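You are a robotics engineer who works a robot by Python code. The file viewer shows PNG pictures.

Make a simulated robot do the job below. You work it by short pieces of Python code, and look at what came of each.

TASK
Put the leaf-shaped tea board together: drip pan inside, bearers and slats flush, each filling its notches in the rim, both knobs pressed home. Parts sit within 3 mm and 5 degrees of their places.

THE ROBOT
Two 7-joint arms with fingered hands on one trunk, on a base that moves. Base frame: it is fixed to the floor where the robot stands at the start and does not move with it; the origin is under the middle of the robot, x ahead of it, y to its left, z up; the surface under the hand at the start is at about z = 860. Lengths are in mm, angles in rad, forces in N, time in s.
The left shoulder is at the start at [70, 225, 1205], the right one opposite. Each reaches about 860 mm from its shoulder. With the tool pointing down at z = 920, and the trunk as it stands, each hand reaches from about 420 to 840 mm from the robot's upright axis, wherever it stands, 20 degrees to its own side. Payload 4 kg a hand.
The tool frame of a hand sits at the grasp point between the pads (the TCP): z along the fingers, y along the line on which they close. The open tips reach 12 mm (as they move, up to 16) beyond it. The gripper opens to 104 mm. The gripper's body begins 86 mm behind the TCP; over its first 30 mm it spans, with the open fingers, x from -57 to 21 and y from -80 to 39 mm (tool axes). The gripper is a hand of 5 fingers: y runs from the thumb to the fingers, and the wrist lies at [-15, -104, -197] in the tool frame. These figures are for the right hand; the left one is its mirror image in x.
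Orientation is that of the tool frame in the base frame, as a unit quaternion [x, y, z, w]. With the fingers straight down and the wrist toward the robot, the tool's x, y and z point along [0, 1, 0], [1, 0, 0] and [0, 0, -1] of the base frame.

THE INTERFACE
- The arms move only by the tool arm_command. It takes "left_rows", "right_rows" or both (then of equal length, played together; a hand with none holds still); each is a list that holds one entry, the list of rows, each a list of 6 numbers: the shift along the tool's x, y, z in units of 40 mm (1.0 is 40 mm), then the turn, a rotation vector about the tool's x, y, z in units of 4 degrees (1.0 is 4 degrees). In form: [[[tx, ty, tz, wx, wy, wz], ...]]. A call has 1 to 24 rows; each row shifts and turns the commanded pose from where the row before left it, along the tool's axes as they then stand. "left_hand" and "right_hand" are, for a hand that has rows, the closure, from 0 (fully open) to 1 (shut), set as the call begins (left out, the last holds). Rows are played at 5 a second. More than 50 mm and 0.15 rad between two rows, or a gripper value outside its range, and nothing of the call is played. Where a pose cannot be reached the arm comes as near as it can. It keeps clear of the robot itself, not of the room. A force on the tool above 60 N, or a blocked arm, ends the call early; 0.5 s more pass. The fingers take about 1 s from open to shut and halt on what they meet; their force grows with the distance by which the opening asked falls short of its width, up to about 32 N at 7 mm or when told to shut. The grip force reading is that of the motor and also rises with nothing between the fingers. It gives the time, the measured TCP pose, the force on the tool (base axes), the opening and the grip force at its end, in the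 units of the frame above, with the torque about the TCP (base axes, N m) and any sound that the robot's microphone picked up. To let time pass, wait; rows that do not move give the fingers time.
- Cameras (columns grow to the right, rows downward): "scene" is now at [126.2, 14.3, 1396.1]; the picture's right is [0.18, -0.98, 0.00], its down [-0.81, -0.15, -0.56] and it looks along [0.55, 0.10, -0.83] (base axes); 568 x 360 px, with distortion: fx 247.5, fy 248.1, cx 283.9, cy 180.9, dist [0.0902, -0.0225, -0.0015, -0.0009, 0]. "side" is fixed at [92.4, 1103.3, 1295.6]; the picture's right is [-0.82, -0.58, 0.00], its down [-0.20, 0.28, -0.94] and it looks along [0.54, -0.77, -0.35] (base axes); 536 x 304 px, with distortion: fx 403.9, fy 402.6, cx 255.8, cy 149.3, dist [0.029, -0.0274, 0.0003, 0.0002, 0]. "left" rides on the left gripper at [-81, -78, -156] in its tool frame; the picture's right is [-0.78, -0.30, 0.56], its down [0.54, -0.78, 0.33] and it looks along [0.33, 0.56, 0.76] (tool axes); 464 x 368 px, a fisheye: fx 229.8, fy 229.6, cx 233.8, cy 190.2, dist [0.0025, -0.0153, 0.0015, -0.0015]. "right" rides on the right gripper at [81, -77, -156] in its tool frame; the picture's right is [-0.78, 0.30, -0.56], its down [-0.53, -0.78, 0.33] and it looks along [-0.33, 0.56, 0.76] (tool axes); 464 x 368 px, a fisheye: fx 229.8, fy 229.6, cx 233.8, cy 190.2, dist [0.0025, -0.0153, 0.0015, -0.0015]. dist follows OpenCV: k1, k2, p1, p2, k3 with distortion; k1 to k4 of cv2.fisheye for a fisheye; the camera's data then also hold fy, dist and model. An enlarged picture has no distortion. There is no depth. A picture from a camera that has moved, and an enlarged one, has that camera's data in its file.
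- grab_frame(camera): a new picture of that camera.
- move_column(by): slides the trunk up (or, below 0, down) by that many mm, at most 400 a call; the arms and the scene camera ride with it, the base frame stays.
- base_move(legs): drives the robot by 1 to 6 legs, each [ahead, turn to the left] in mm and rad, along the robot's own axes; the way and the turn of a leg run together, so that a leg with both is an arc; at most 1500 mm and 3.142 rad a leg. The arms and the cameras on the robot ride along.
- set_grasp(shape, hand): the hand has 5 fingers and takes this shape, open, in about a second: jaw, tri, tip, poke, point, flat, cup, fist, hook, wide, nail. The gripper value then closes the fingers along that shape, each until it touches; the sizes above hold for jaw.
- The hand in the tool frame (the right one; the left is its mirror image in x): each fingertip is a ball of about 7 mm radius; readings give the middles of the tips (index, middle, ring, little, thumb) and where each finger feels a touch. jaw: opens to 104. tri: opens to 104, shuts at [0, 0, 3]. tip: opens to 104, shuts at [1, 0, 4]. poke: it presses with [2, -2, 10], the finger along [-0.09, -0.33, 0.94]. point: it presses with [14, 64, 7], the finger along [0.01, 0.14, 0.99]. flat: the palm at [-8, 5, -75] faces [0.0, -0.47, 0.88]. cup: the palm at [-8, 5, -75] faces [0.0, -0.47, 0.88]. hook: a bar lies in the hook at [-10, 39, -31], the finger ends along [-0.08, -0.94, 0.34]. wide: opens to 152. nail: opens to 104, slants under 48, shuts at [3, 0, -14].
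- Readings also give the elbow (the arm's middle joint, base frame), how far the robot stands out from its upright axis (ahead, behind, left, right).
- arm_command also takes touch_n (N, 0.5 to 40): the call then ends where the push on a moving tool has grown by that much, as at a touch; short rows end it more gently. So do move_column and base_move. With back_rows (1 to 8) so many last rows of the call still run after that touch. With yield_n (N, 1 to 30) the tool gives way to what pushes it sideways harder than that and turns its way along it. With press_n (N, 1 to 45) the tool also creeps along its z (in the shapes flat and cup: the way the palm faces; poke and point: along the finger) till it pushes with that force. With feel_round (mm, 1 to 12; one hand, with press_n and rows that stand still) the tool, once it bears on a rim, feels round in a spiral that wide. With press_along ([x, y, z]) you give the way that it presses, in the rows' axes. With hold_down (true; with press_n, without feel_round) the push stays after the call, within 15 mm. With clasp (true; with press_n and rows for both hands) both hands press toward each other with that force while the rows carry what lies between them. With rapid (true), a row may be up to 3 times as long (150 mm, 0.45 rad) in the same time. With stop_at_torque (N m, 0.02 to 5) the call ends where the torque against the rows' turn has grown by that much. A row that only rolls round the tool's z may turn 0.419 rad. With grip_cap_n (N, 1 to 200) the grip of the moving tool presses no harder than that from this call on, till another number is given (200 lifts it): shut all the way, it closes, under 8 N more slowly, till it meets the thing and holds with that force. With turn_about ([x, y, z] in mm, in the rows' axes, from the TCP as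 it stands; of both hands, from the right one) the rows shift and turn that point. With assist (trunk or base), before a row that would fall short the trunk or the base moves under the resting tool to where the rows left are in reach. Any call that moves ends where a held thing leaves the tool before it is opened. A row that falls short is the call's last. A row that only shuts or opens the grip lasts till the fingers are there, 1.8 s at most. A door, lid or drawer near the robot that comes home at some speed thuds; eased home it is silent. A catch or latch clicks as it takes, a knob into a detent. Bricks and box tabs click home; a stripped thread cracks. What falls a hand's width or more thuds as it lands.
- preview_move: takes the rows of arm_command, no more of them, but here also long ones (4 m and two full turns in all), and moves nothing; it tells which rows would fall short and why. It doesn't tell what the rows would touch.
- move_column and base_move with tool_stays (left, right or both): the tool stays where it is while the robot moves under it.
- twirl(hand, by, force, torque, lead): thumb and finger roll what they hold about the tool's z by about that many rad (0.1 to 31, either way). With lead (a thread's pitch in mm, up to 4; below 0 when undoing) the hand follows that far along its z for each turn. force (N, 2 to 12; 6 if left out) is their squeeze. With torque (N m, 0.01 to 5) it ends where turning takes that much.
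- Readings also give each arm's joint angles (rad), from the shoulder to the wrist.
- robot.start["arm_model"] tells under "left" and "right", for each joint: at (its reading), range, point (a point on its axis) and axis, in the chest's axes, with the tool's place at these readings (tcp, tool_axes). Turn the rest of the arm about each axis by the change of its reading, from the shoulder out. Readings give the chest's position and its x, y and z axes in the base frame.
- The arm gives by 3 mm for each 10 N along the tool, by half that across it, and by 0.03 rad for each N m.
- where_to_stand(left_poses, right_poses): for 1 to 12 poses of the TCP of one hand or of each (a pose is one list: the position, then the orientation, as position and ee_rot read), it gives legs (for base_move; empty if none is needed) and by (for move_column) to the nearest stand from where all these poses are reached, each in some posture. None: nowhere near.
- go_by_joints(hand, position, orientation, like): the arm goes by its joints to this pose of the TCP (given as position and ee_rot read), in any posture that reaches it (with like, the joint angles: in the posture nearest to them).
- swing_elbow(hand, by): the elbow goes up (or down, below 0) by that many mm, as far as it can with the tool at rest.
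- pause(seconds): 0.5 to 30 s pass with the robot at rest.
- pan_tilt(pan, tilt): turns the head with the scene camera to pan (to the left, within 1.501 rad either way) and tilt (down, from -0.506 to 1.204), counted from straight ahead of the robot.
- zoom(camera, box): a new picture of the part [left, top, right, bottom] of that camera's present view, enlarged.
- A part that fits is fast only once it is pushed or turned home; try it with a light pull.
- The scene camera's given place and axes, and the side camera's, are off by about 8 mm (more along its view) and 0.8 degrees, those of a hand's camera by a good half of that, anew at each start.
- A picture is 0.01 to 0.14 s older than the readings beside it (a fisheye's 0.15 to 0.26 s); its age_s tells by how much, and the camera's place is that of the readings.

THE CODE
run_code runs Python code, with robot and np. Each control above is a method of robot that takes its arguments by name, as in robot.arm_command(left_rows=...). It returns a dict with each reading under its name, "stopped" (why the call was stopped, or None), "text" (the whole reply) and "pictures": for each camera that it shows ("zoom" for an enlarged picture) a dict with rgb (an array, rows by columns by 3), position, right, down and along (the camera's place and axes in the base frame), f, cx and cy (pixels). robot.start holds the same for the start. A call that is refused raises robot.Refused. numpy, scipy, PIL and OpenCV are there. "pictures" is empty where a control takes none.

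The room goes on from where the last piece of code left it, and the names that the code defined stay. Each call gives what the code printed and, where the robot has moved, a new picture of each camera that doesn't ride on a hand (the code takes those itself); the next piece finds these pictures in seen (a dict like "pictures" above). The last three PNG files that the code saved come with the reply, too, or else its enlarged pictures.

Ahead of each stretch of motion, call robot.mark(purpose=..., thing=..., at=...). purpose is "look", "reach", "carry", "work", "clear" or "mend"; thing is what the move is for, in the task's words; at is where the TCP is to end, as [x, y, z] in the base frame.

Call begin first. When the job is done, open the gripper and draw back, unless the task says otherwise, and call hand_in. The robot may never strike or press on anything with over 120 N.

Request:
begin()

```text
The code runs in /workdir/runs/start0.
clock: 0.0
left_position: [390.8, 485.6, 1147.7]
left_ee_rot: [0.707, 0.707, 0.0, 0.001]
left_contact_force: [-0.5, 0.2, 0.5]
left_ft_torque: [0.03, 0.0, 0.0]
left_grip_width: 103.6
left_gripper_force: 0.0
left_shape: jaw
left_fingertips: [[-5.6, 58.1, 2.9], [10.9, 59.5, 4.8], [28.3, 60.2, -0.2], [42.6, 57.4, -19.4], [-0.2, -59.1, 2.4]]
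left_joint angles: [-0.12, 1.276, 0.876, 2.011, 1.415, -1.738, 0.209]
left_elbow: [73.8, 543.9, 1122.2]
right_position: [611.5, -9.8, 1090.5]
right_ee_rot: [0.707, 0.707, 0.0, 0.001]
right_contact_force: [0.3, -0.1, -0.7]
right_ft_torque: [0.01, 0.03, 0.02]
right_grip_width: 103.8
right_gripper_force: 0.1
right_shape: jaw
right_fingertips: [[5.9, 58.0, 2.9], [-10.6, 58.9, 4.0], [-28.2, 58.7, -0.3], [-43.2, 57.1, -18.7], [0.3, -59.0, 2.2]]
right_joint angles: [1.524, 0.281, -1.25, 1.538, -2.236, 1.623, -2.016]
right_elbow: [391.6, -299.7, 1198.2]
trunk travel left (down, up): [-700.0, 240.0]
robot x, y, heading: [2.7, 3.9, 0.006]
stands out: [688.0, 270.0, 610.0, 370.0]
chest position: [-0.5, 0.3, 1204.1]
chest axes: [[1.0, 0.0, -0.0002], [0.0, 1.0, -0.0002], [0.0002, 0.0002, 1.0]]
head pan, tilt: [0.183, 0.972]
at 0 s; pictures: scene, side
```

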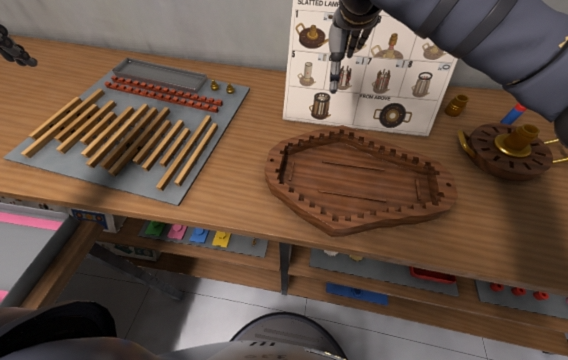

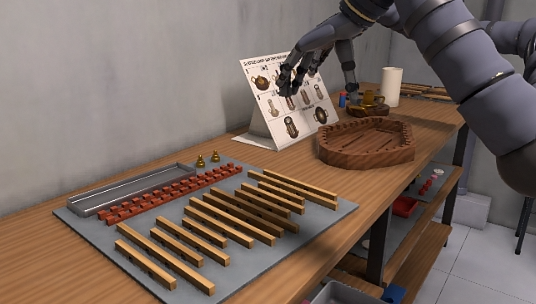

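```python
from PIL import Image
import cv2, os
print(robot.start.keys())
print(robot.start['arm_model'])
for k,v in robot.start['pictures'].items():
    print(k,{a:b for a,b in v.items() if a!='rgb'})
z1=robot.zoom(camera='scene',box=[0,50,260,215])
z2=robot.zoom(camera='scene',box=[250,110,470,250])
z3=robot.zoom(camera='scene',box=[270,0,480,140])
print({a:b for a,b in z1['pictures']['zoom'].items() if a!='rgb'}, z1['pictures']['zoom']['rgb'].shape)
print(z1['text'])
```

```text
dict_keys(['stopped', 'text', 'clock', 'left_position', 'left_ee_rot', 'left_contact_force', 'left_ft_torque', 'left_grip_width', 'left_gripper_force', 'left_shape', 'left_fingertips', 'left_joint angles', 'left_elbow', 'right_position', 'right_ee_rot', 'right_contact_force', 'right_ft_torque', 'right_grip_width', 'right_gripper_force', 'right_shape', 'right_fingertips', 'right_joint angles', 'right_elbow', 'trunk travel left (down, up)', 'robot x, y, heading', 'stands out', 'chest position', 'chest axes', 'head pan, tilt', 'pictures', 'arm_model'])
{'left': {'at': [-0.12113, 1.27653, 0.87668, 2.01027, 1.41616, -1.73765, 0.20944], 'range': [[-1.15192, 2.96706], [-0.40143, 2.56563], [-2.56563, 2.56563], [0.03491, 2.51327], [-2.86234, 2.86234], [-2.00713, 2.00713], [-3.00197, 3.00197]], 'point': [[69.8, 154.8, 0.1], [69.8, 224.8, 0.1], [66.3, 319.5, -28.4], [72.7, 545.1, -81.7], [144.7, 543.9, -10.6], [286.0, 500.5, 139.7], [319.1, 500.5, 95.8]], 'axis': [[0.0, -1.0, -0.0002], [0.9927, 0.0, -0.1207], [0.035, -0.9571, 0.2877], [0.689, -0.1854, -0.7006], [-0.67, 0.2056, -0.7133], [-0.1668, -0.978, -0.1252], [-0.602, 0.0005, 0.7985]], 'slides': [False, False, False, False, False, False, False], 'tcp': [390.4, 485.5, -57.5], 'tool_axes': [[0.0008, 1.0, 0.0], [1.0, -0.0008, 0.0003], [0.0003, 0.0, -1.0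]]}, 'right': {'at': [1.52315, 0.2817, -1.25018, 1.53694, -2.23577, 1.62385, -2.01498], 'range': [[-1.15192, 2.96706], [-0.40143, 2.56563], [-2.56563, 2.56563], [0.03491, 2.51327], [-2.86234, 2.86234], [-2.00713, 2.00713], [-3.00197, 3.00197]], 'point': [[69.8, -155.2, 0.0], [69.8, -225.2, 0.0], [164.8, -252.8, -4.5], [392.0, -298.7, -9.0], [441.8, -215.5, 19.7], [507.4, -25.4, 83.1], [540.5, -25.4, 39.2]], 'axis': [[0.0, -1.0, -0.0002], [-0.0475, 0.0002, -0.9989], [0.9595, -0.278, -0.0457], [-0.0424, -0.303, 0.9521], [0.3109, 0.9016, 0.3008], [-0.721, 0.4299, -0.5435], [0.6019, 0.0001, -0.7985]], 'slides': [False, False, False, False, False, False, False], 'tcp': [611.8, -10.4, -114.1], 'tool_axes': [[0.0001, 1.0, 0.0002], [1.0, -0.0001, 0.0002], [0.0002, 0.0002, -1.0]]}}
scene {'position': array([ 126.2,   14.3, 1396.1]), 'right': array([ 1.819e-01, -9.833e-01,  2.000e-04]), 'down': array([-0.8123, -0.1504, -0.5636]), 'along': array([ 0.5542,  0.1024, -0.8261]), 'f': 247.5, 'cx': 283.9, 'cy': 180.9, 'fy': 248.1, 'dist': array([ 0.0902, -0.0225, -0.0015, -0.0009,  0.    ]), 'model': 'radial', 'age_s': 0.089}
right {'position': array([ 534.8,   71.2, 1245.3]), 'right': array([ 0.2972, -0.7767,  0.5553]), 'down': array([-0.7769, -0.5348, -0.3323]), 'along': array([ 0.555 , -0.3327, -0.7624]), 'f': 229.8, 'cx': 233.8, 'cy': 190.2, 'fy': 229.6, 'dist': array([ 0.0025, -0.0153,  0.0015, -0.0015]), 'model': 'fisheye', 'age_s': 0.234}
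left {'position': array([ 313.6,  405.5, 1301.8]), 'right': array([-0.2968, -0.776 , -0.5565]), 'down': array([-0.7759,  0.5357, -0.3332]), 'along': array([ 0.5567,  0.3329, -0.7611]), 'f': 229.8, 'cx': 233.8, 'cy': 190.2, 'fy': 229.6, 'dist': array([ 0.0025, -0.0153,  0.0015, -0.0015]), 'model': 'fisheye', 'age_s': 0.214}
side {'position': array([  92.4, 1103.3, 1295.6]), 'right': array([-0.8168, -0.5769,  0.    ]), 'down': array([-0.1995,  0.2825, -0.9383]), 'along': array([ 0.5413, -0.7664, -0.3459]), 'f': 403.9, 'cx': 255.8, 'cy': 149.3, 'fy': 402.6, 'dist': array([ 0.029 , -0.0274,  0.0003,  0.0002,  0.    ]), 'model': 'radial', 'age_s': 0.102}
{'position': array([ 126.2,   14.3, 1396.1]), 'right': array([ 1.819e-01, -9.833e-01,  2.000e-04]), 'down': array([-0.8123, -0.1504, -0.5636]), 'along': array([ 0.5542,  0.1024, -0.8261]), 'f': 548.5, 'cx': 601.9, 'cy': 282.1, 'age_s': 0.089} (357, 568, 3)
2.22 times; it has an f, cx and cy of its own
at 0 s; pictures: 002_zoom.png, 003_zoom.png, 004_zoom.png
```

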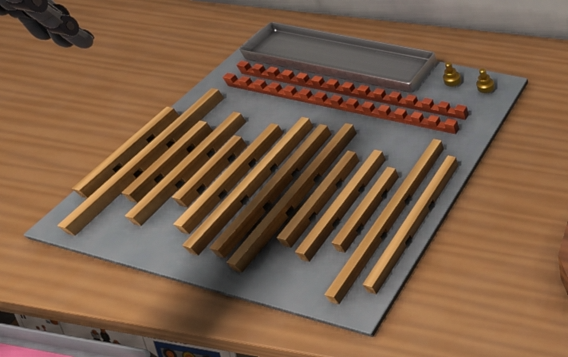

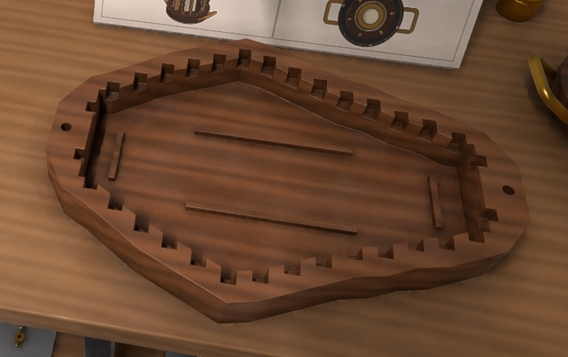

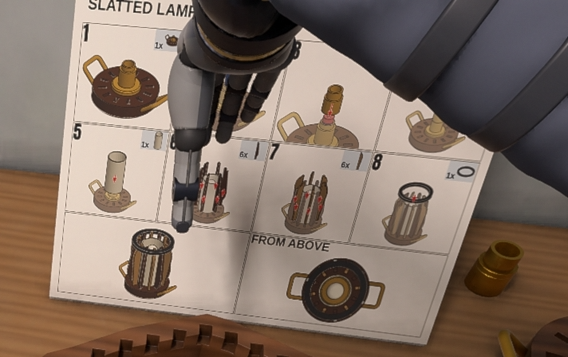

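```python
def save(p,name,scale=1):
    im=Image.fromarray(p['rgb'] if isinstance(p,dict) else p)
    if scale!=1: im=im.resize((int(im.width*scale),int(im.height*scale)),Image.LANCZOS)
    im.save(name)
L=robot.grab_frame(camera='left')['pictures']['left']
R=robot.grab_frame(camera='right')['pictures']['right']
save(L,'L.png',2); save(R,'R.png',2)
z=robot.zoom(camera='side',box=[40,140,370,304])['pictures']['zoom']
save(z,'S.png',2)
print(os.getcwd())
```

```text
/workdir/runs/start0
at 0 s; pictures: L.png, R.png, S.png
```

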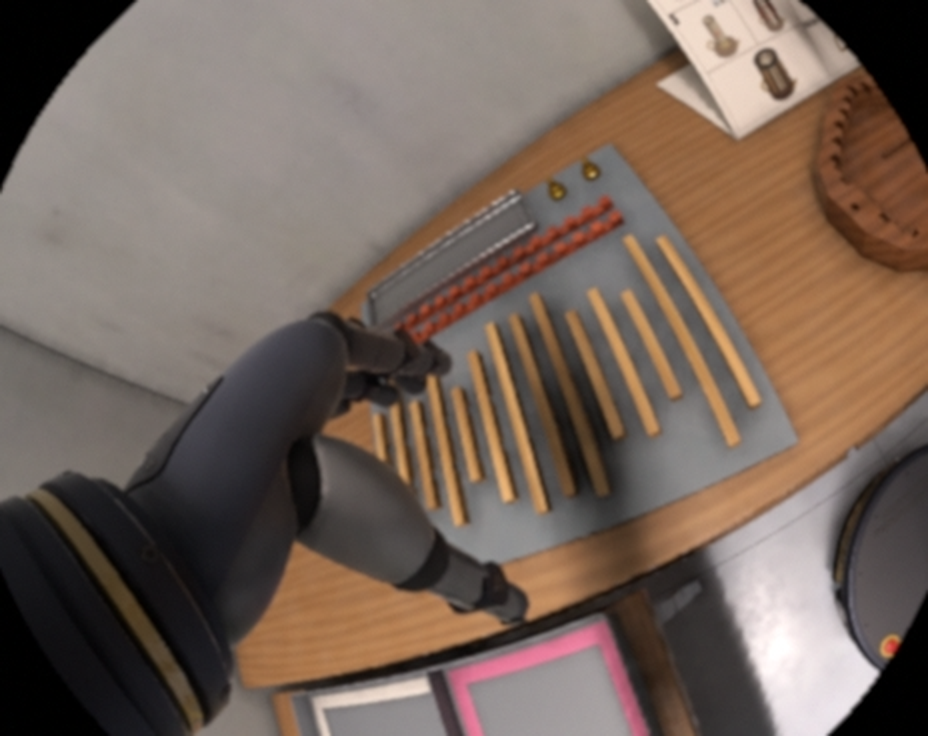

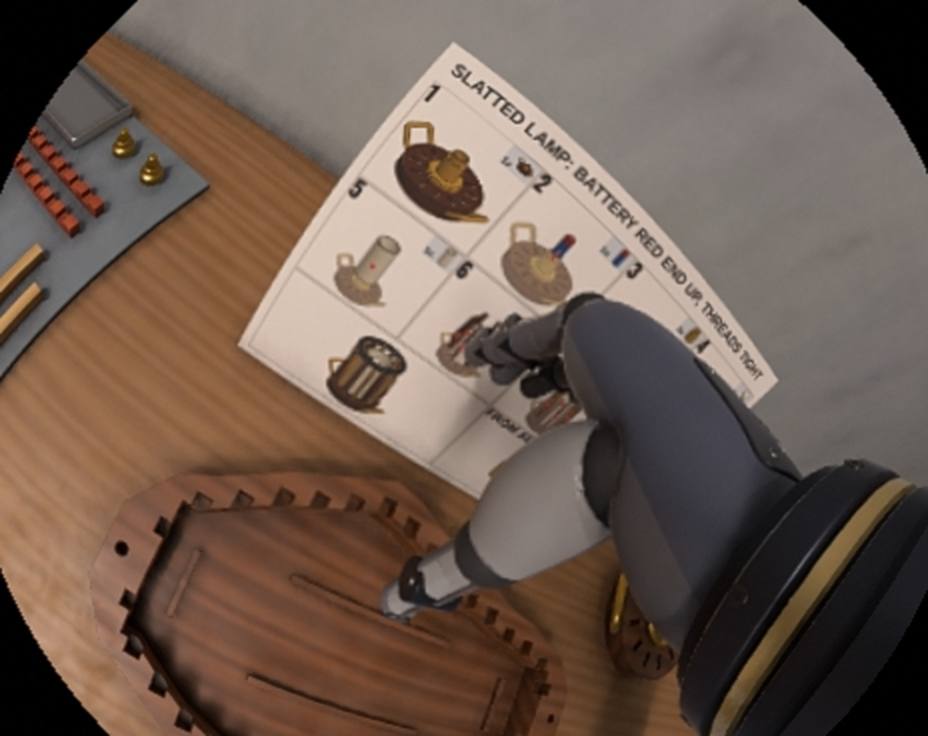

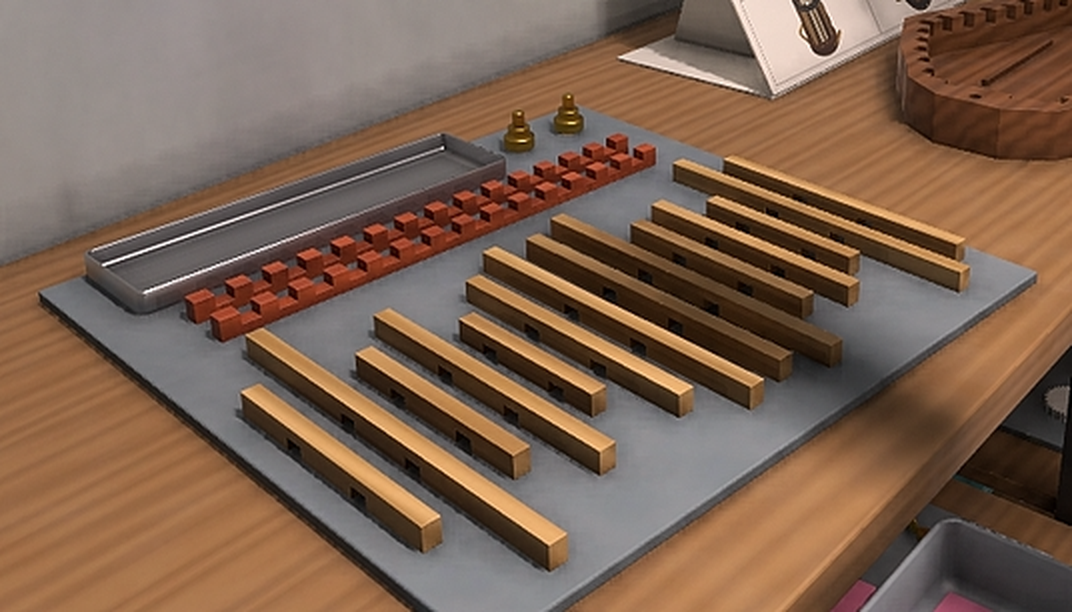

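```python
def zoom(cam,box):
    return robot.zoom(camera=cam,box=list(box))['pictures']['zoom']
za=zoom('scene',[260,120,365,186]); save(za,'a.png',2)
zb=zoom('scene',[355,130,460,196]); save(zb,'b.png',2)
zc=zoom('scene',[260,172,365,238]); save(zc,'c.png',2)
print({a:b for a,b in za.items() if a!='rgb'}, za['rgb'].shape)
```

```text
{'position': array([ 126.2,   14.3, 1396.1]), 'right': array([ 1.819e-01, -9.833e-01,  2.000e-04]), 'down': array([-0.8123, -0.1504, -0.5636]), 'along': array([ 0.5542,  0.1024, -0.8261]), 'f': 1348.0, 'cx': 129.9, 'cy': 329.0, 'age_s': 0.089} (357, 568, 3)
at 0 s; pictures: a.png, b.png, c.png
```

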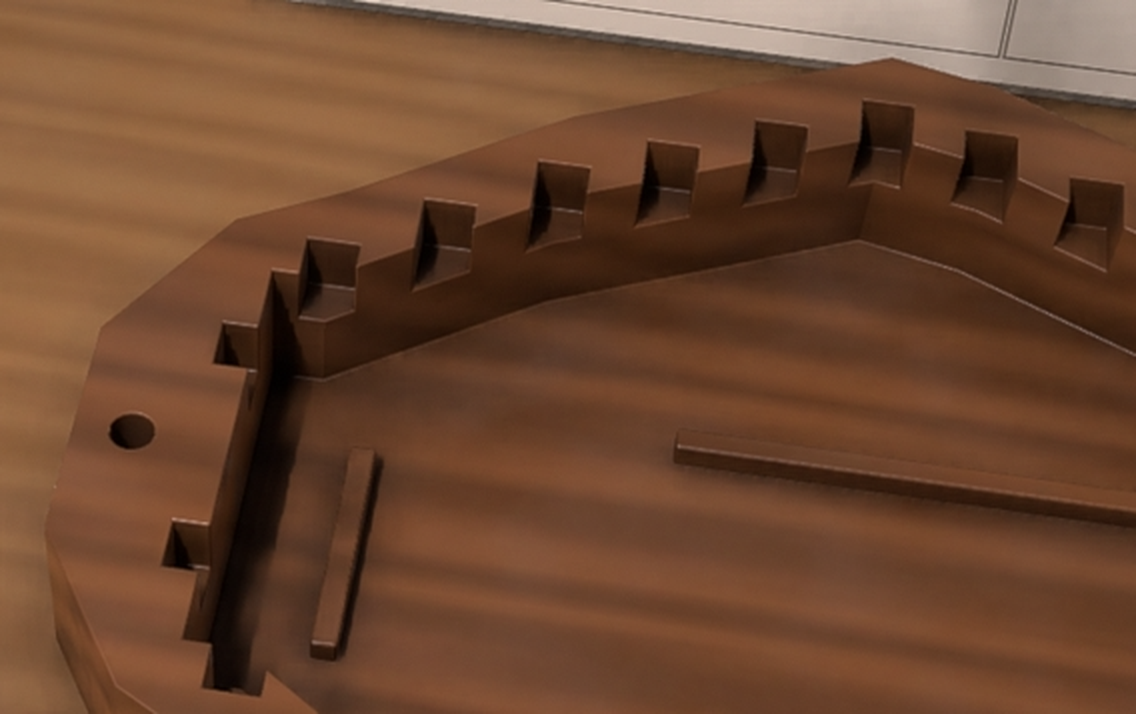

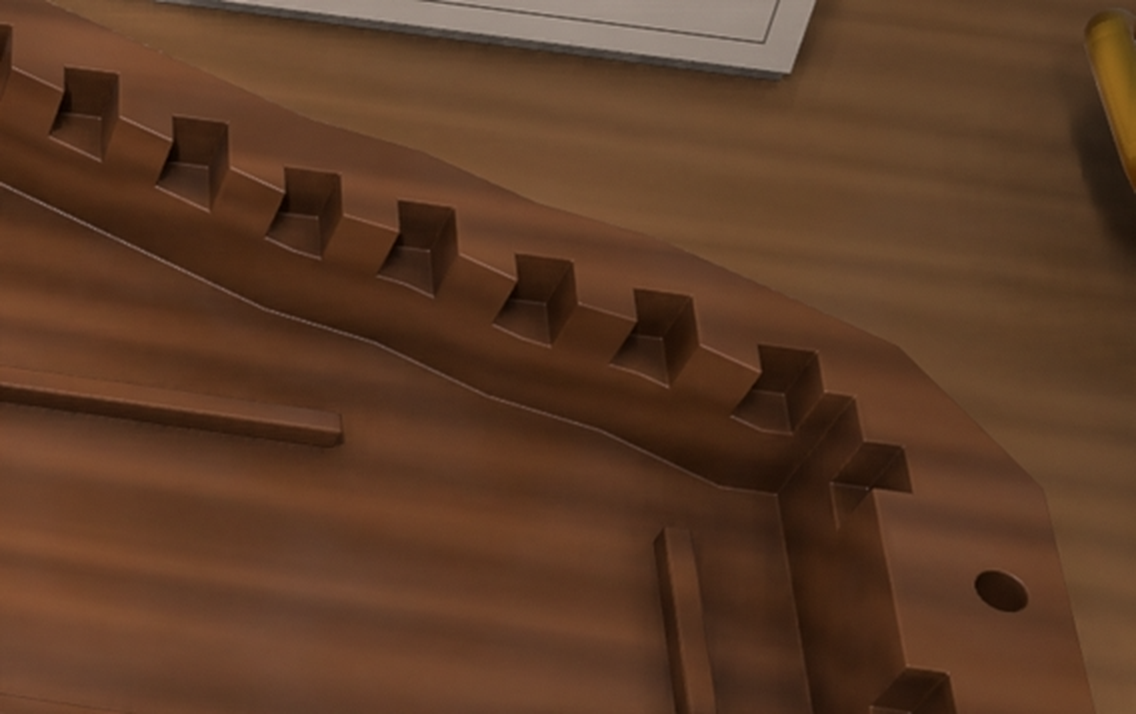

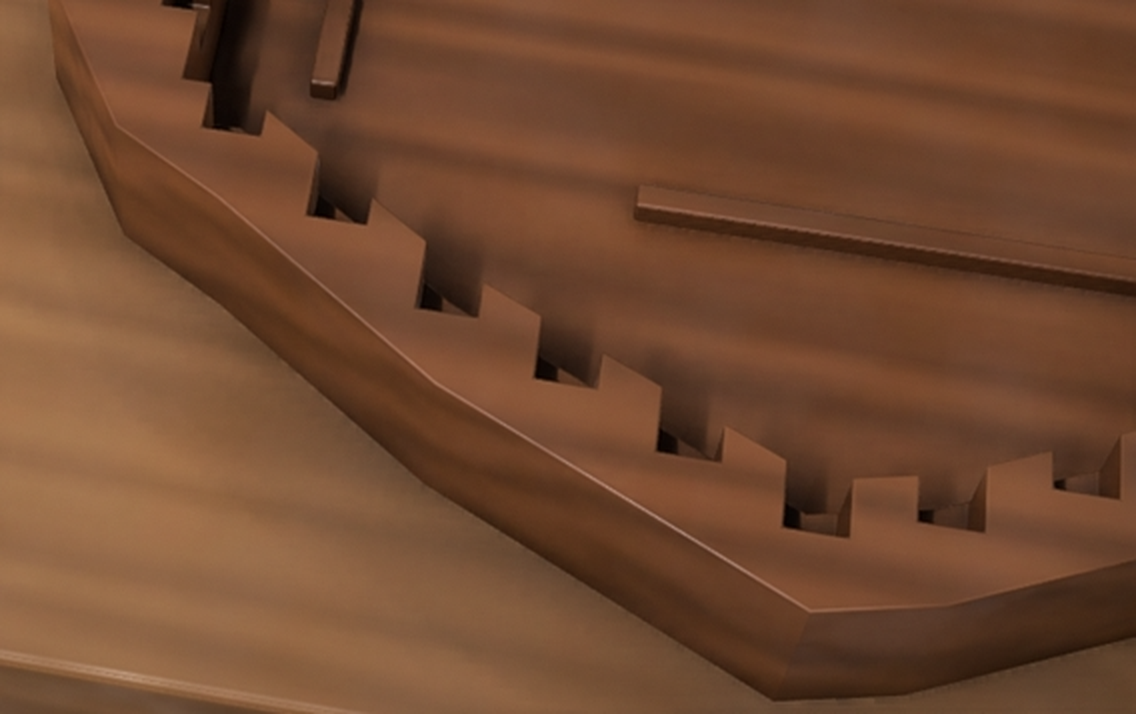

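```python
import numpy as np
from scipy.spatial.transform import Rotation as Rot
np.set_printoptions(precision=2,suppress=True,linewidth=160)
def camR(p):
    M=np.array([p['right'],p['down'],p['along']],float)
    u,s,vt=np.linalg.svd(M); return u@vt
def proj(p,P):
    P=np.asarray(P,float); sh=P.shape[:-1]; P=P.reshape(-1,3)
    c=(P-p['position'])@camR(p).T
    f=p['f']; fy=p.get('fy',f); m=p.get('model')
    if m=='fisheye':
        r=np.hypot(c[:,0],c[:,1]); th=np.arctan2(r,c[:,2]); k=p['dist']
        td=th*(1+k[0]*th**2+k[1]*th**4+k[2]*th**6+k[3]*th**8)
        s=td/np.maximum(r,1e-9); x=c[:,0]*s; y=c[:,1]*s
    else:
        x=c[:,0]/c[:,2]; y=c[:,1]/c[:,2]
        if m=='radial':
            k1,k2,p1,p2,k3=p['dist']; r2=x*x+y*y; g=1+k1*r2+k2*r2**2+k3*r2**3
            x,y=x*g+2*p1*x*y+p2*(r2+2*x*x), y*g+p1*(r2+2*y*y)+2*p2*x*y
    return np.stack([f*x+p['cx'],fy*y+p['cy']],-1).reshape(*sh,2)
def ray(p,uv):
    uv=np.asarray(uv,float).reshape(-1,2); f=p['f']; fy=p.get('fy',f); m=p.get('model')
    x=(uv[:,0]-p['cx'])/f; y=(uv[:,1]-p['cy'])/fy
    if m=='fisheye':
        td=np.hypot(x,y); th=td.copy(); k=p['dist']
        for _ in range(20): th=td/(1+k[0]*th**2+k[1]*th**4+k[2]*th**6+k[3]*th**8)
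        d=np.stack([np.sin(th)*x/np.maximum(td,1e-9),np.sin(th)*y/np.maximum(td,1e-9),np.cos(th)],-1)
    else:
        if m=='radial':
            q=cv2.undistortPoints(np.stack([x,y],-1).reshape(-1,1,2),np.eye(3),np.array(p['dist'])).reshape(-1,2); x,y=q.T
        d=np.stack([x,y,np.ones_like(x)],-1)
    d=d@camR(p); return d/np.linalg.norm(d,axis=1,keepdims=True)
def onz(p,uv,z):
    d=ray(p,uv); t=(z-p['position'][2])/d[:,2]; return p['position']+d*t[:,None]
def tri(obs):
    A=np.zeros((3,3)); b=np.zeros(3)
    for p,uv in obs:
        d=ray(p,uv)[0]; M=np.eye(3)-np.outer(d,d); A+=M; b+=M@p['position']
    X=np.linalg.solve(A,b); return X,[np.linalg.norm(np.cross(X-p['position'],ray(p,uv)[0])) for p,uv in obs]
def tiles(cam,box,w=94,h=59,ov=8):
    out=[]
    xs=np.linspace(box[0],box[2]-w,max(1,int(np.ceil((box[2]-box[0]-ov)/(w-ov)))))
    ys=np.linspace(box[1],box[3]-h,max(1,int(np.ceil((box[3]-box[1]-ov)/(h-ov)))))
    for y in ys:
        for x in xs: out.append(zoom(cam,[int(x),int(y),int(x)+w,int(y)+h]))
    return out
def sample(ps,P):
    if isinstance(ps,dict): ps=[ps]
    out=np.zeros(P.shape[:2]+(3,),np.float32); W=np.zeros(P.shape[:2],np.float32)
    for p in ps:
        uv=proj(p,P).astype(np.float32); H,Wd=p['rgb'].shape[:2]
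        m=np.minimum(np.minimum(uv[...,0],Wd-1-uv[...,0]),np.minimum(uv[...,1],H-1-uv[...,1])).clip(0,30)
        if m.max()<=0: continue
        im=cv2.remap(np.ascontiguousarray(p['rgb']),uv[...,0],uv[...,1],cv2.INTER_CUBIC).astype(np.float32)
        out+=im*m[...,None]; W+=m
    return (out/np.maximum(W,1e-6)[...,None]).clip(0,255).astype(np.uint8)
def top(ps,x0,x1,y0,y1,z,s=3,grid=20,gain=1.0):
    # image up = +x, image left = +y
    xs=x1-(np.arange(int((x1-x0)*s)))/s; ys=y1-(np.arange(int((y1-y0)*s)))/s
    P=np.stack(list(np.meshgrid(xs,ys,indexing='ij'))+[np.full((len(xs),len(ys)),z)],-1)
    im=sample(ps,P)
    if gain!=1: im=(255*(im/255.)**(1/gain)).astype(np.uint8)
    im=np.ascontiguousarray(im)
    if grid:
        for x in np.arange(np.ceil(x0/grid)*grid,x1,grid):
            r=int(round((x1-x)*s)); cv2.line(im,(0,r),(12,r),(255,255,0),1); cv2.putText(im,str(int(x)),(14,r+4),0,0.4,(255,255,0),1)
        for y in np.arange(np.ceil(y0/grid)*grid,y1,grid):
            c=int(round((y1-y)*s)); cv2.line(im,(c,0),(c,12),(255,255,0),1); cv2.putText(im,str(int(y)),(c-12,24),0,0.4,(255,255,0),1)
    return im
T0b=tiles('scene',[255,118,465,245]); T0m=tiles('scene',[0,52,256,212])
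print(len(T0b),len(T0m),T0b[0]['f'])
S0=robot.start['pictures']['scene']
print(onz(S0,[[265,175],[457,195],[343,127],[335,233]],895))
print(onz(S0,[[5,158],[180,205],[250,88],[125,60]],862))
save(top(T0b,380,690,-320,120,895,s=3,gain=1.4),'a.png')
save(top(T0m,380,830,130,720,875,s=2.2,gain=1.2),'b.png')
```

```text
9 9 1502.1
[[ 471.25  125.89  895.  ]
 [ 495.65 -319.25  895.  ]
 [ 675.07  -55.39  895.  ]
 [ 350.26  -55.15  895.  ]]
[[422.55 799.99 862.  ]
 [369.63 314.13 862.  ]
 [842.54 265.2  862.  ]
 [901.8  746.64 862.  ]]
at 0 s; pictures: a.png, b.png
```

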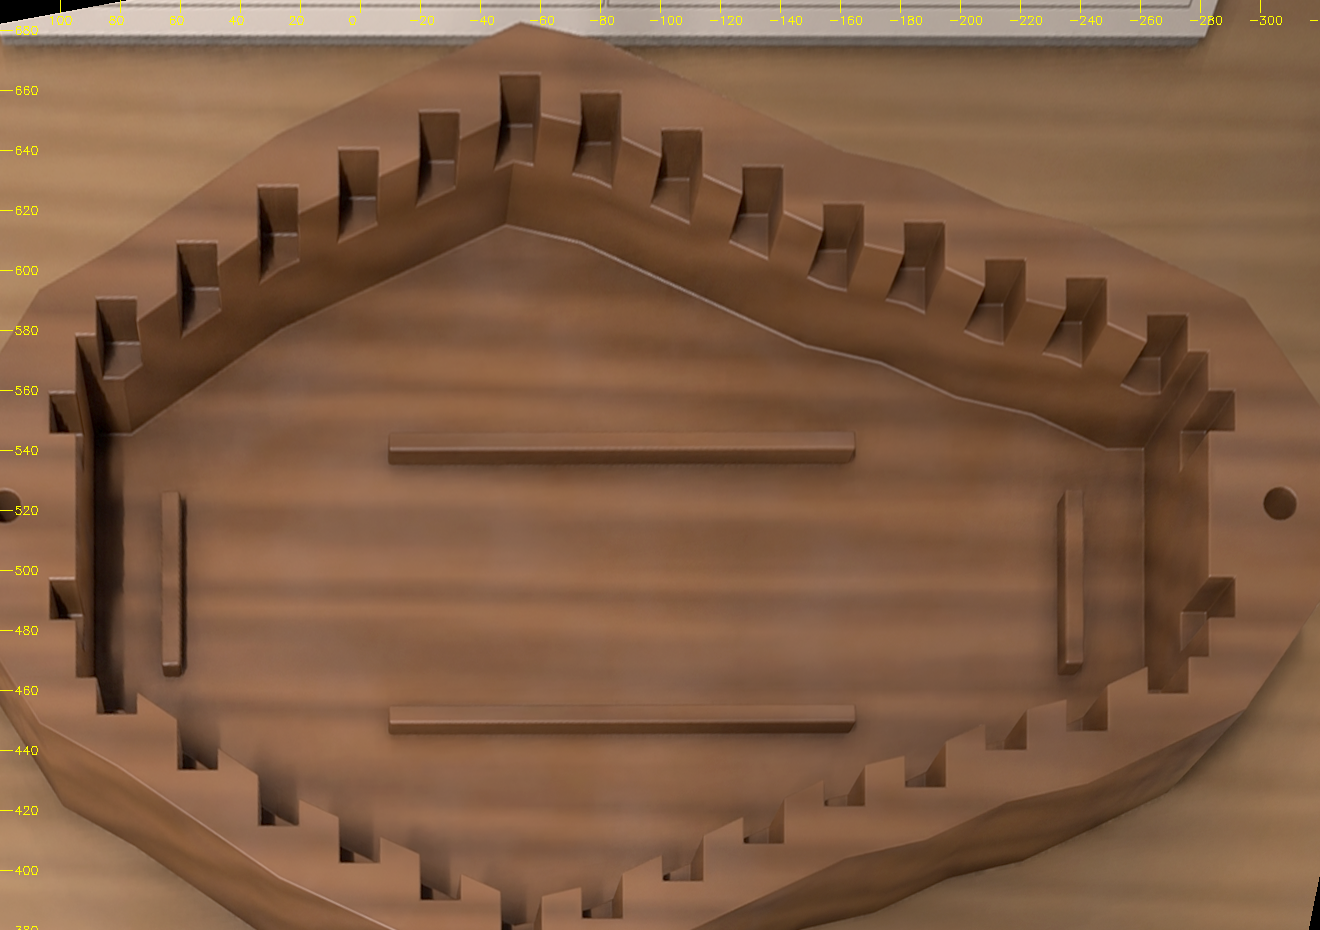

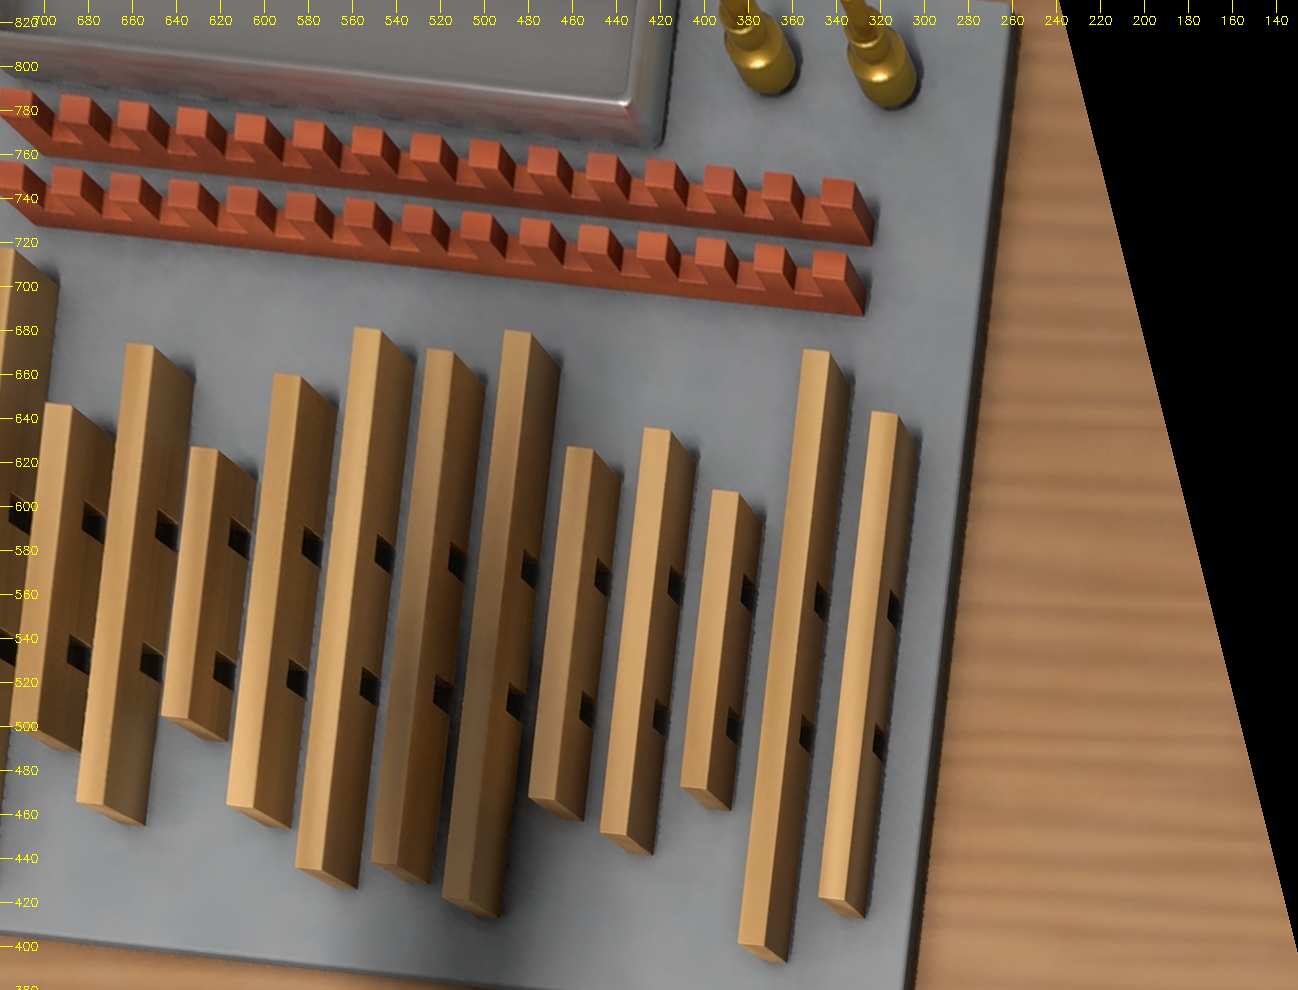

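```python
k1=zoom('scene',[190,68,250,106]); save(k1,'a.png',2)
k2=zoom('side',[170,135,250,180]); save(k2,'b.png',2)
k3=zoom('side',[310,108,425,174]); save(k3,'c.png',2)
```

```text
at 0 s; pictures: a.png, b.png, c.png
```

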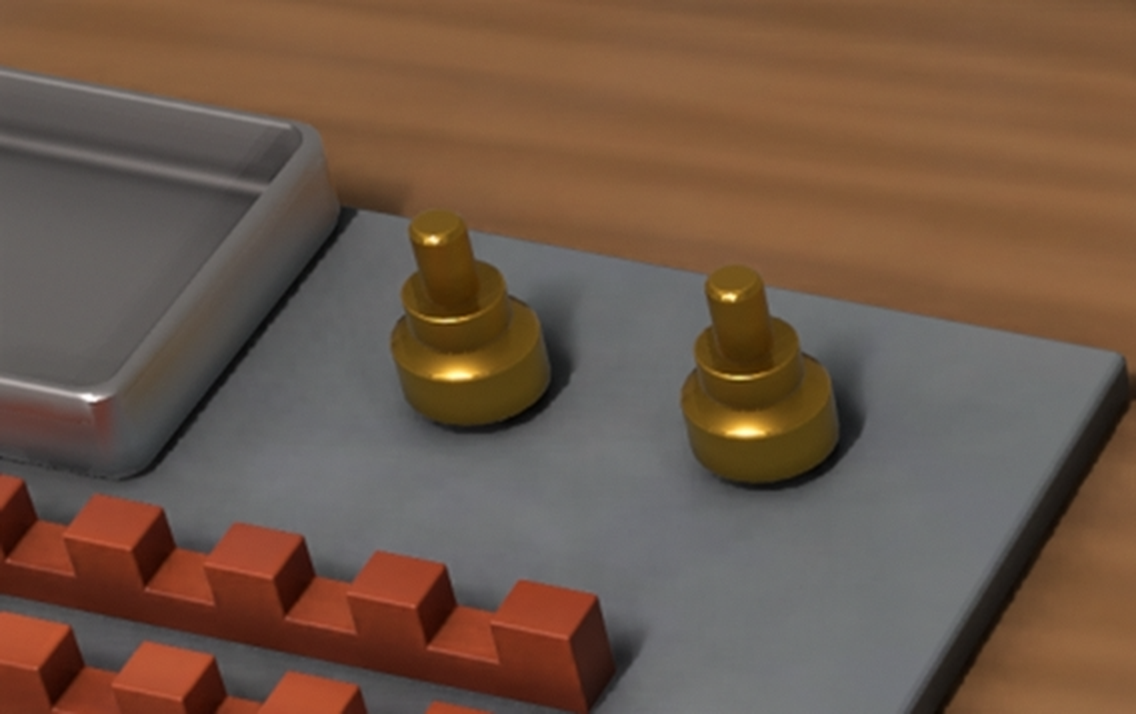

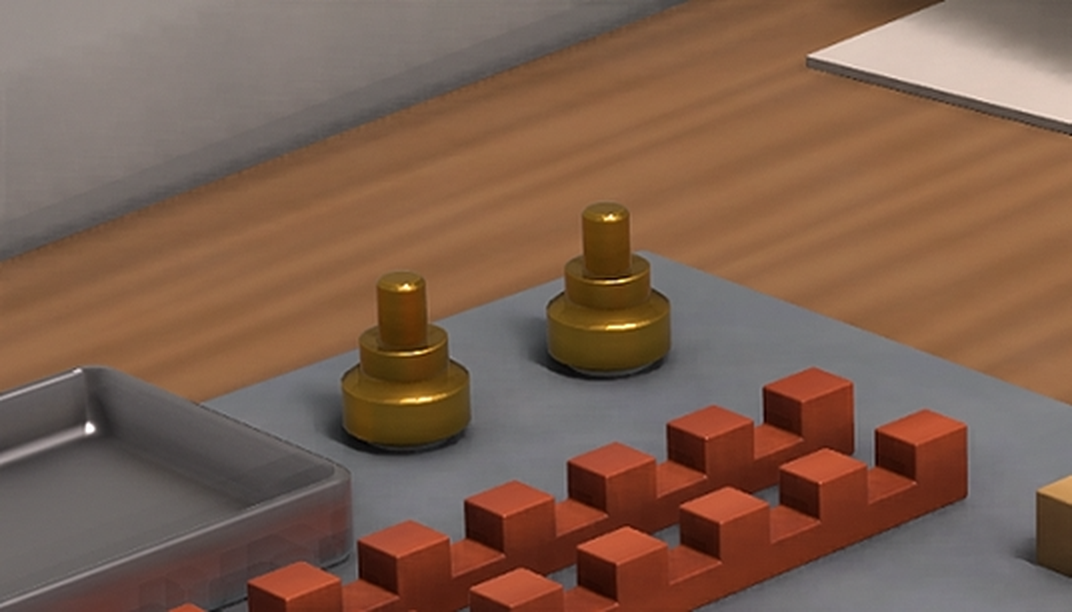

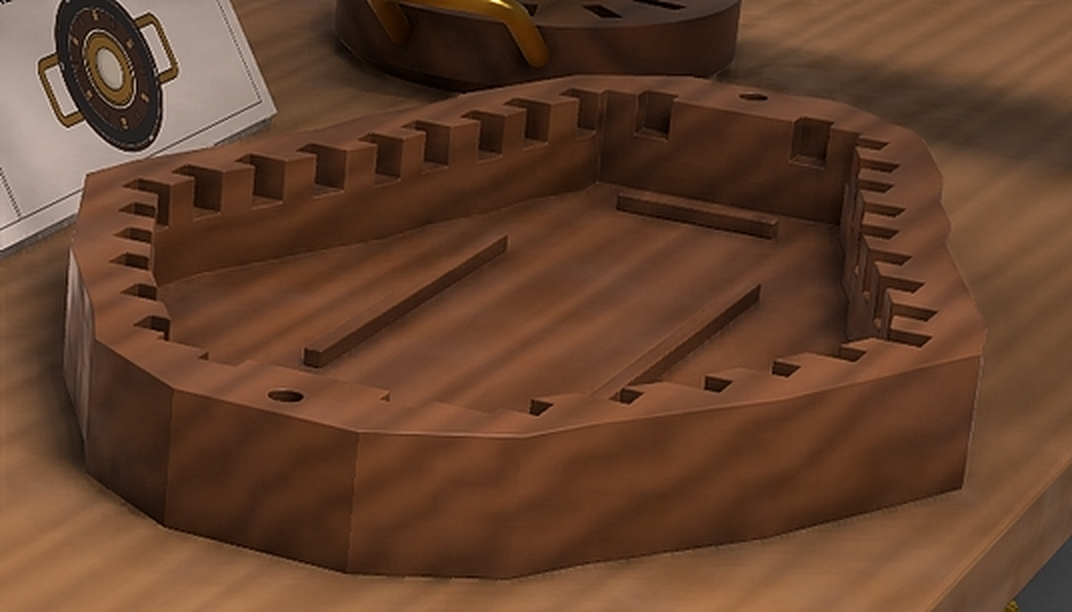

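```python
save(zoom('scene',[0,180,284,360]),'a.png',2)
save(zoom('scene',[200,180,484,360]),'b.png',2)
save(zoom('side',[268,152,536,304]),'c.png',2)
```

```text
at 0 s; pictures: a.png, b.png, c.png
```

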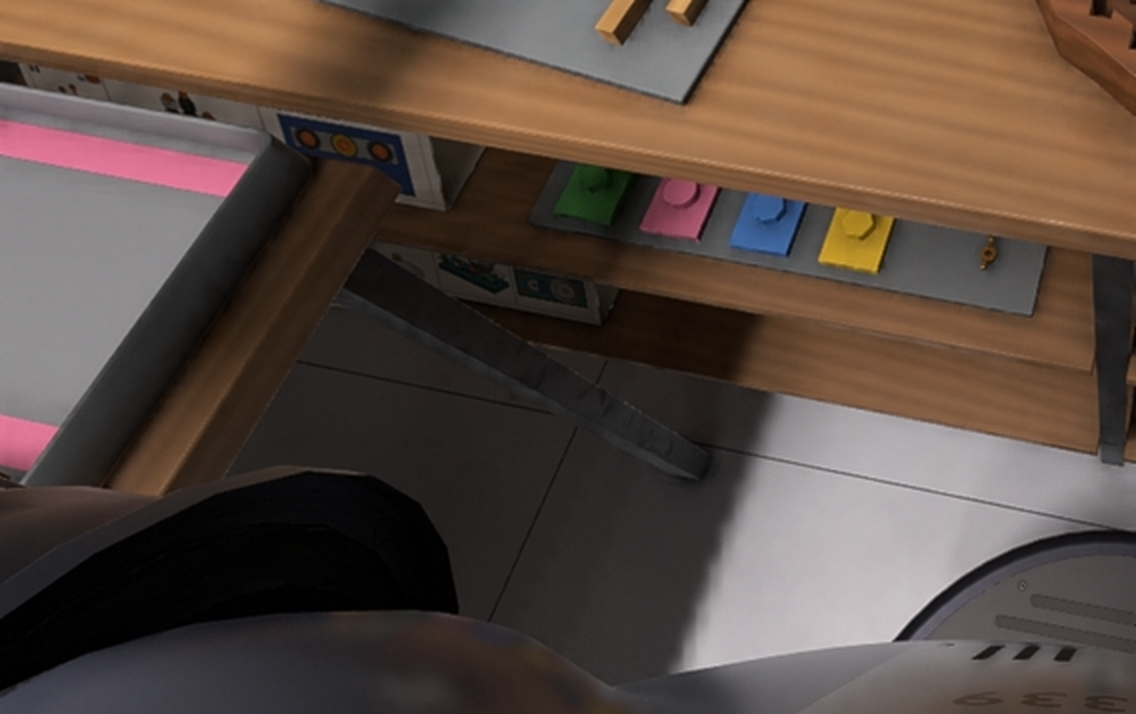

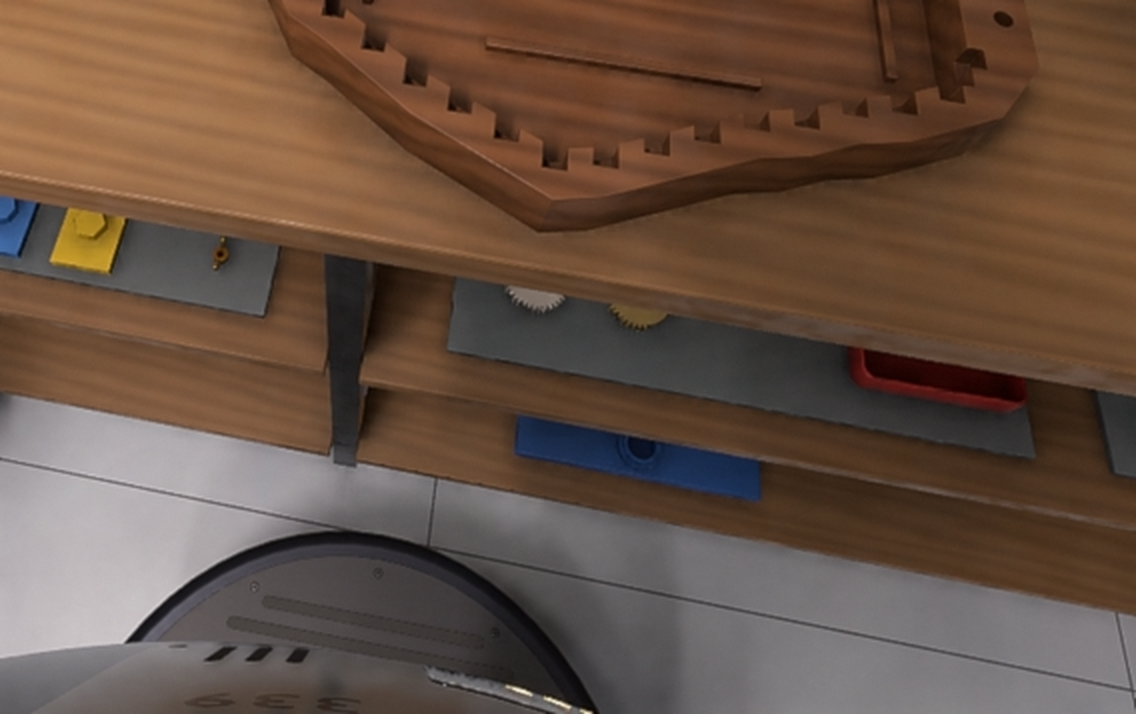

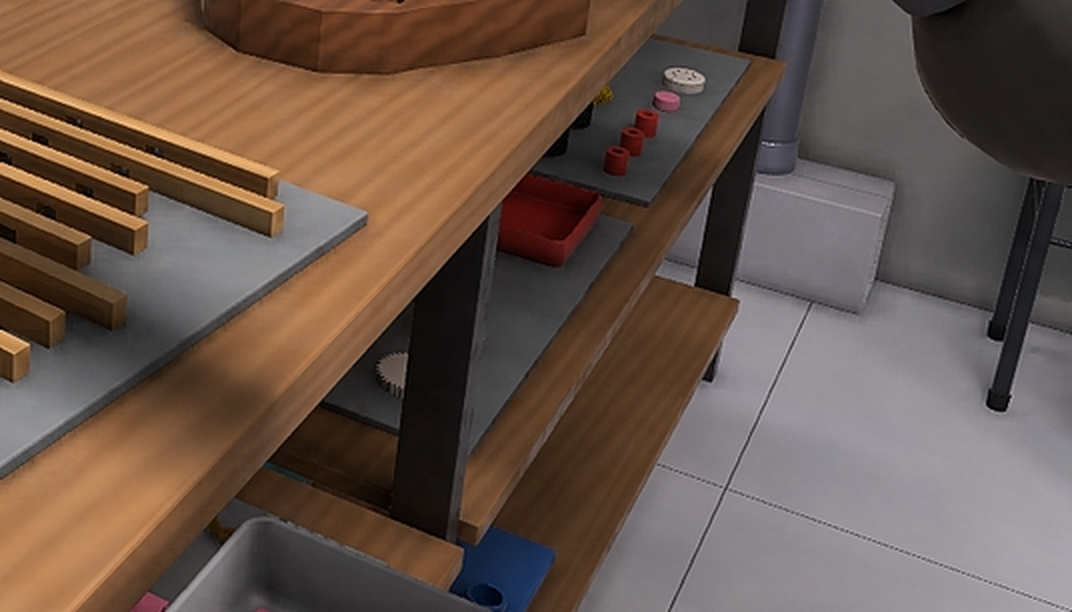

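```python
za=zoom('scene',[0,180,284,360]); zb=zoom('scene',[200,180,484,360]); zc=zoom('side',[268,152,536,304])
h=lambda u,v:((u+.5)/2-.5,(v+.5)/2-.5)
print('leg foot',onz(za,[h(705,477),h(710,452)],0))
print('table corner',tri([(za,h(398,183)),(zc,h(463,549))]))
print('bench leg',onz(zb,[h(345,465)],0))
for z in (100,150,200,250): print('shelf',z,onz(zb,[h(365,462),h(1000,585)],z)[:,:2].ravel(),'base',onz(zb,[h(340,532),h(128,642),h(595,712)],z)[:,:2].ravel())
print('bench edge',onz(zb,[h(10,190),h(1100,385)],860))
AM=robot.start['arm_model']
def fk(hand,q,full=False):
    m=AM[hand]; T=np.eye(4); pts=[]; axs=[]
    for i in range(7):
        a=np.array(m['axis'][i],float); a/=np.linalg.norm(a); p=np.array(m['point'][i],float)
        pts.append(T[:3,:3]@p+T[:3,3]); axs.append(T[:3,:3]@a)
        R=Rot.from_rotvec(a*(q[i]-m['at'][i])).as_matrix(); G=np.eye(4); G[:3,:3]=R; G[:3,3]=p-R@p; T=T@G
    P=T[:3,:3]@np.array(m['tcp'])+T[:3,3]; R=T[:3,:3]@np.array(m['tool_axes']).T
    return (P,R,np.array(pts),np.array(axs)) if full else (P,R)
for hnd in ('left','right'):
    p=np.array(AM[hnd]['point']); print(np.linalg.norm(p[3]-p[1]),np.linalg.norm(p[5]-p[3]))
    q=np.array(AM[hnd]['at']); q[3]=0.035; P,R,pts,_=fk(hnd,q,True); print('straight',np.linalg.norm(pts[5]-pts[1]))
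```

```text
leg foot [[261.01 559.39   0.  ]
 [289.8  564.93   0.  ]]
table corner (array([275.56, 484.93, 817.85]), [np.float64(27.176520748398943), np.float64(27.176520748398925)])
bench leg [[369.45  57.63   0.  ]]
shelf 100 [ 359.51   32.01  363.   -679.85] base [ 281.8    47.34  136.15  252.14  165.11 -244.82]
shelf 150 [ 350.51   31.32  353.87 -653.07] base [ 275.79   46.07  135.76  242.97  163.61 -234.82]
shelf 200 [ 341.51   30.64  344.73 -626.29] base [ 269.79   44.79  135.38  233.79  162.11 -224.83]
shelf 250 [ 332.51   29.96  335.6  -599.51] base [ 263.79   43.52  134.99  224.62  160.61 -214.83]
bench edge [[ 326.52  242.91  860.  ]
 [ 325.97 -337.9   860.  ]]
330.59301263033376 310.6509455965006
straight 640.5970088709736
330.59959165129044 310.6323550437076
straight 640.5805601480653
at 0 s; pictures: 035_zoom.png, 036_zoom.png, 037_zoom.png
```

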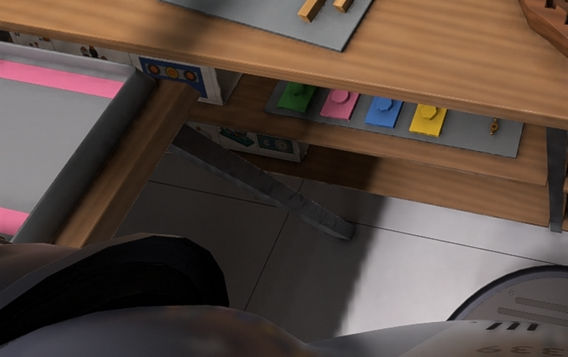

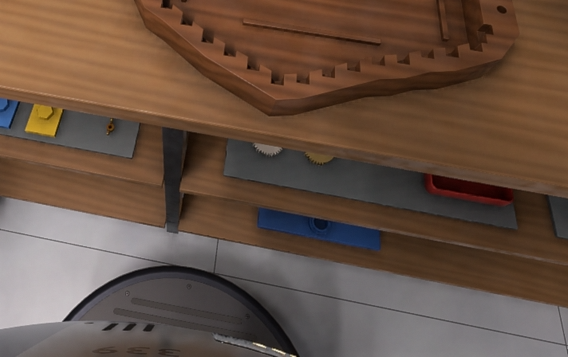

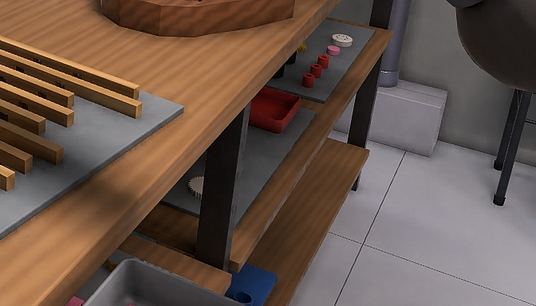

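```python
import time
print(repr(robot.start['left_ee_rot']),repr(robot.start['left_position']),robot.start['left_joint angles'])
a=zoom('right',[35,225,175,336]); save(a,'a.png',2); print({k:v for k,v in a.items() if k!='rgb'})
b=zoom('left',[250,60,390,171]); save(b,'b.png',2)
save(zoom('side',[270,30,390,110]),'c.png',2)
```

```text
[0.707, 0.707, 0.0, 0.001] [390.8, 485.6, 1147.7] [-0.12, 1.276, 0.876, 2.011, 1.415, -1.738, 0.209]
{'position': array([ 534.8,   71.2, 1245.3]), 'right': array([ 0.3 , -0.78,  0.56]), 'down': array([-0.78, -0.53, -0.33]), 'along': array([ 0.56, -0.33, -0.76]), 'f': 357.1, 'cx': 557.9, 'cy': -0.9, 'age_s': 0.234}
at 0 s; pictures: a.png, b.png, c.png
```

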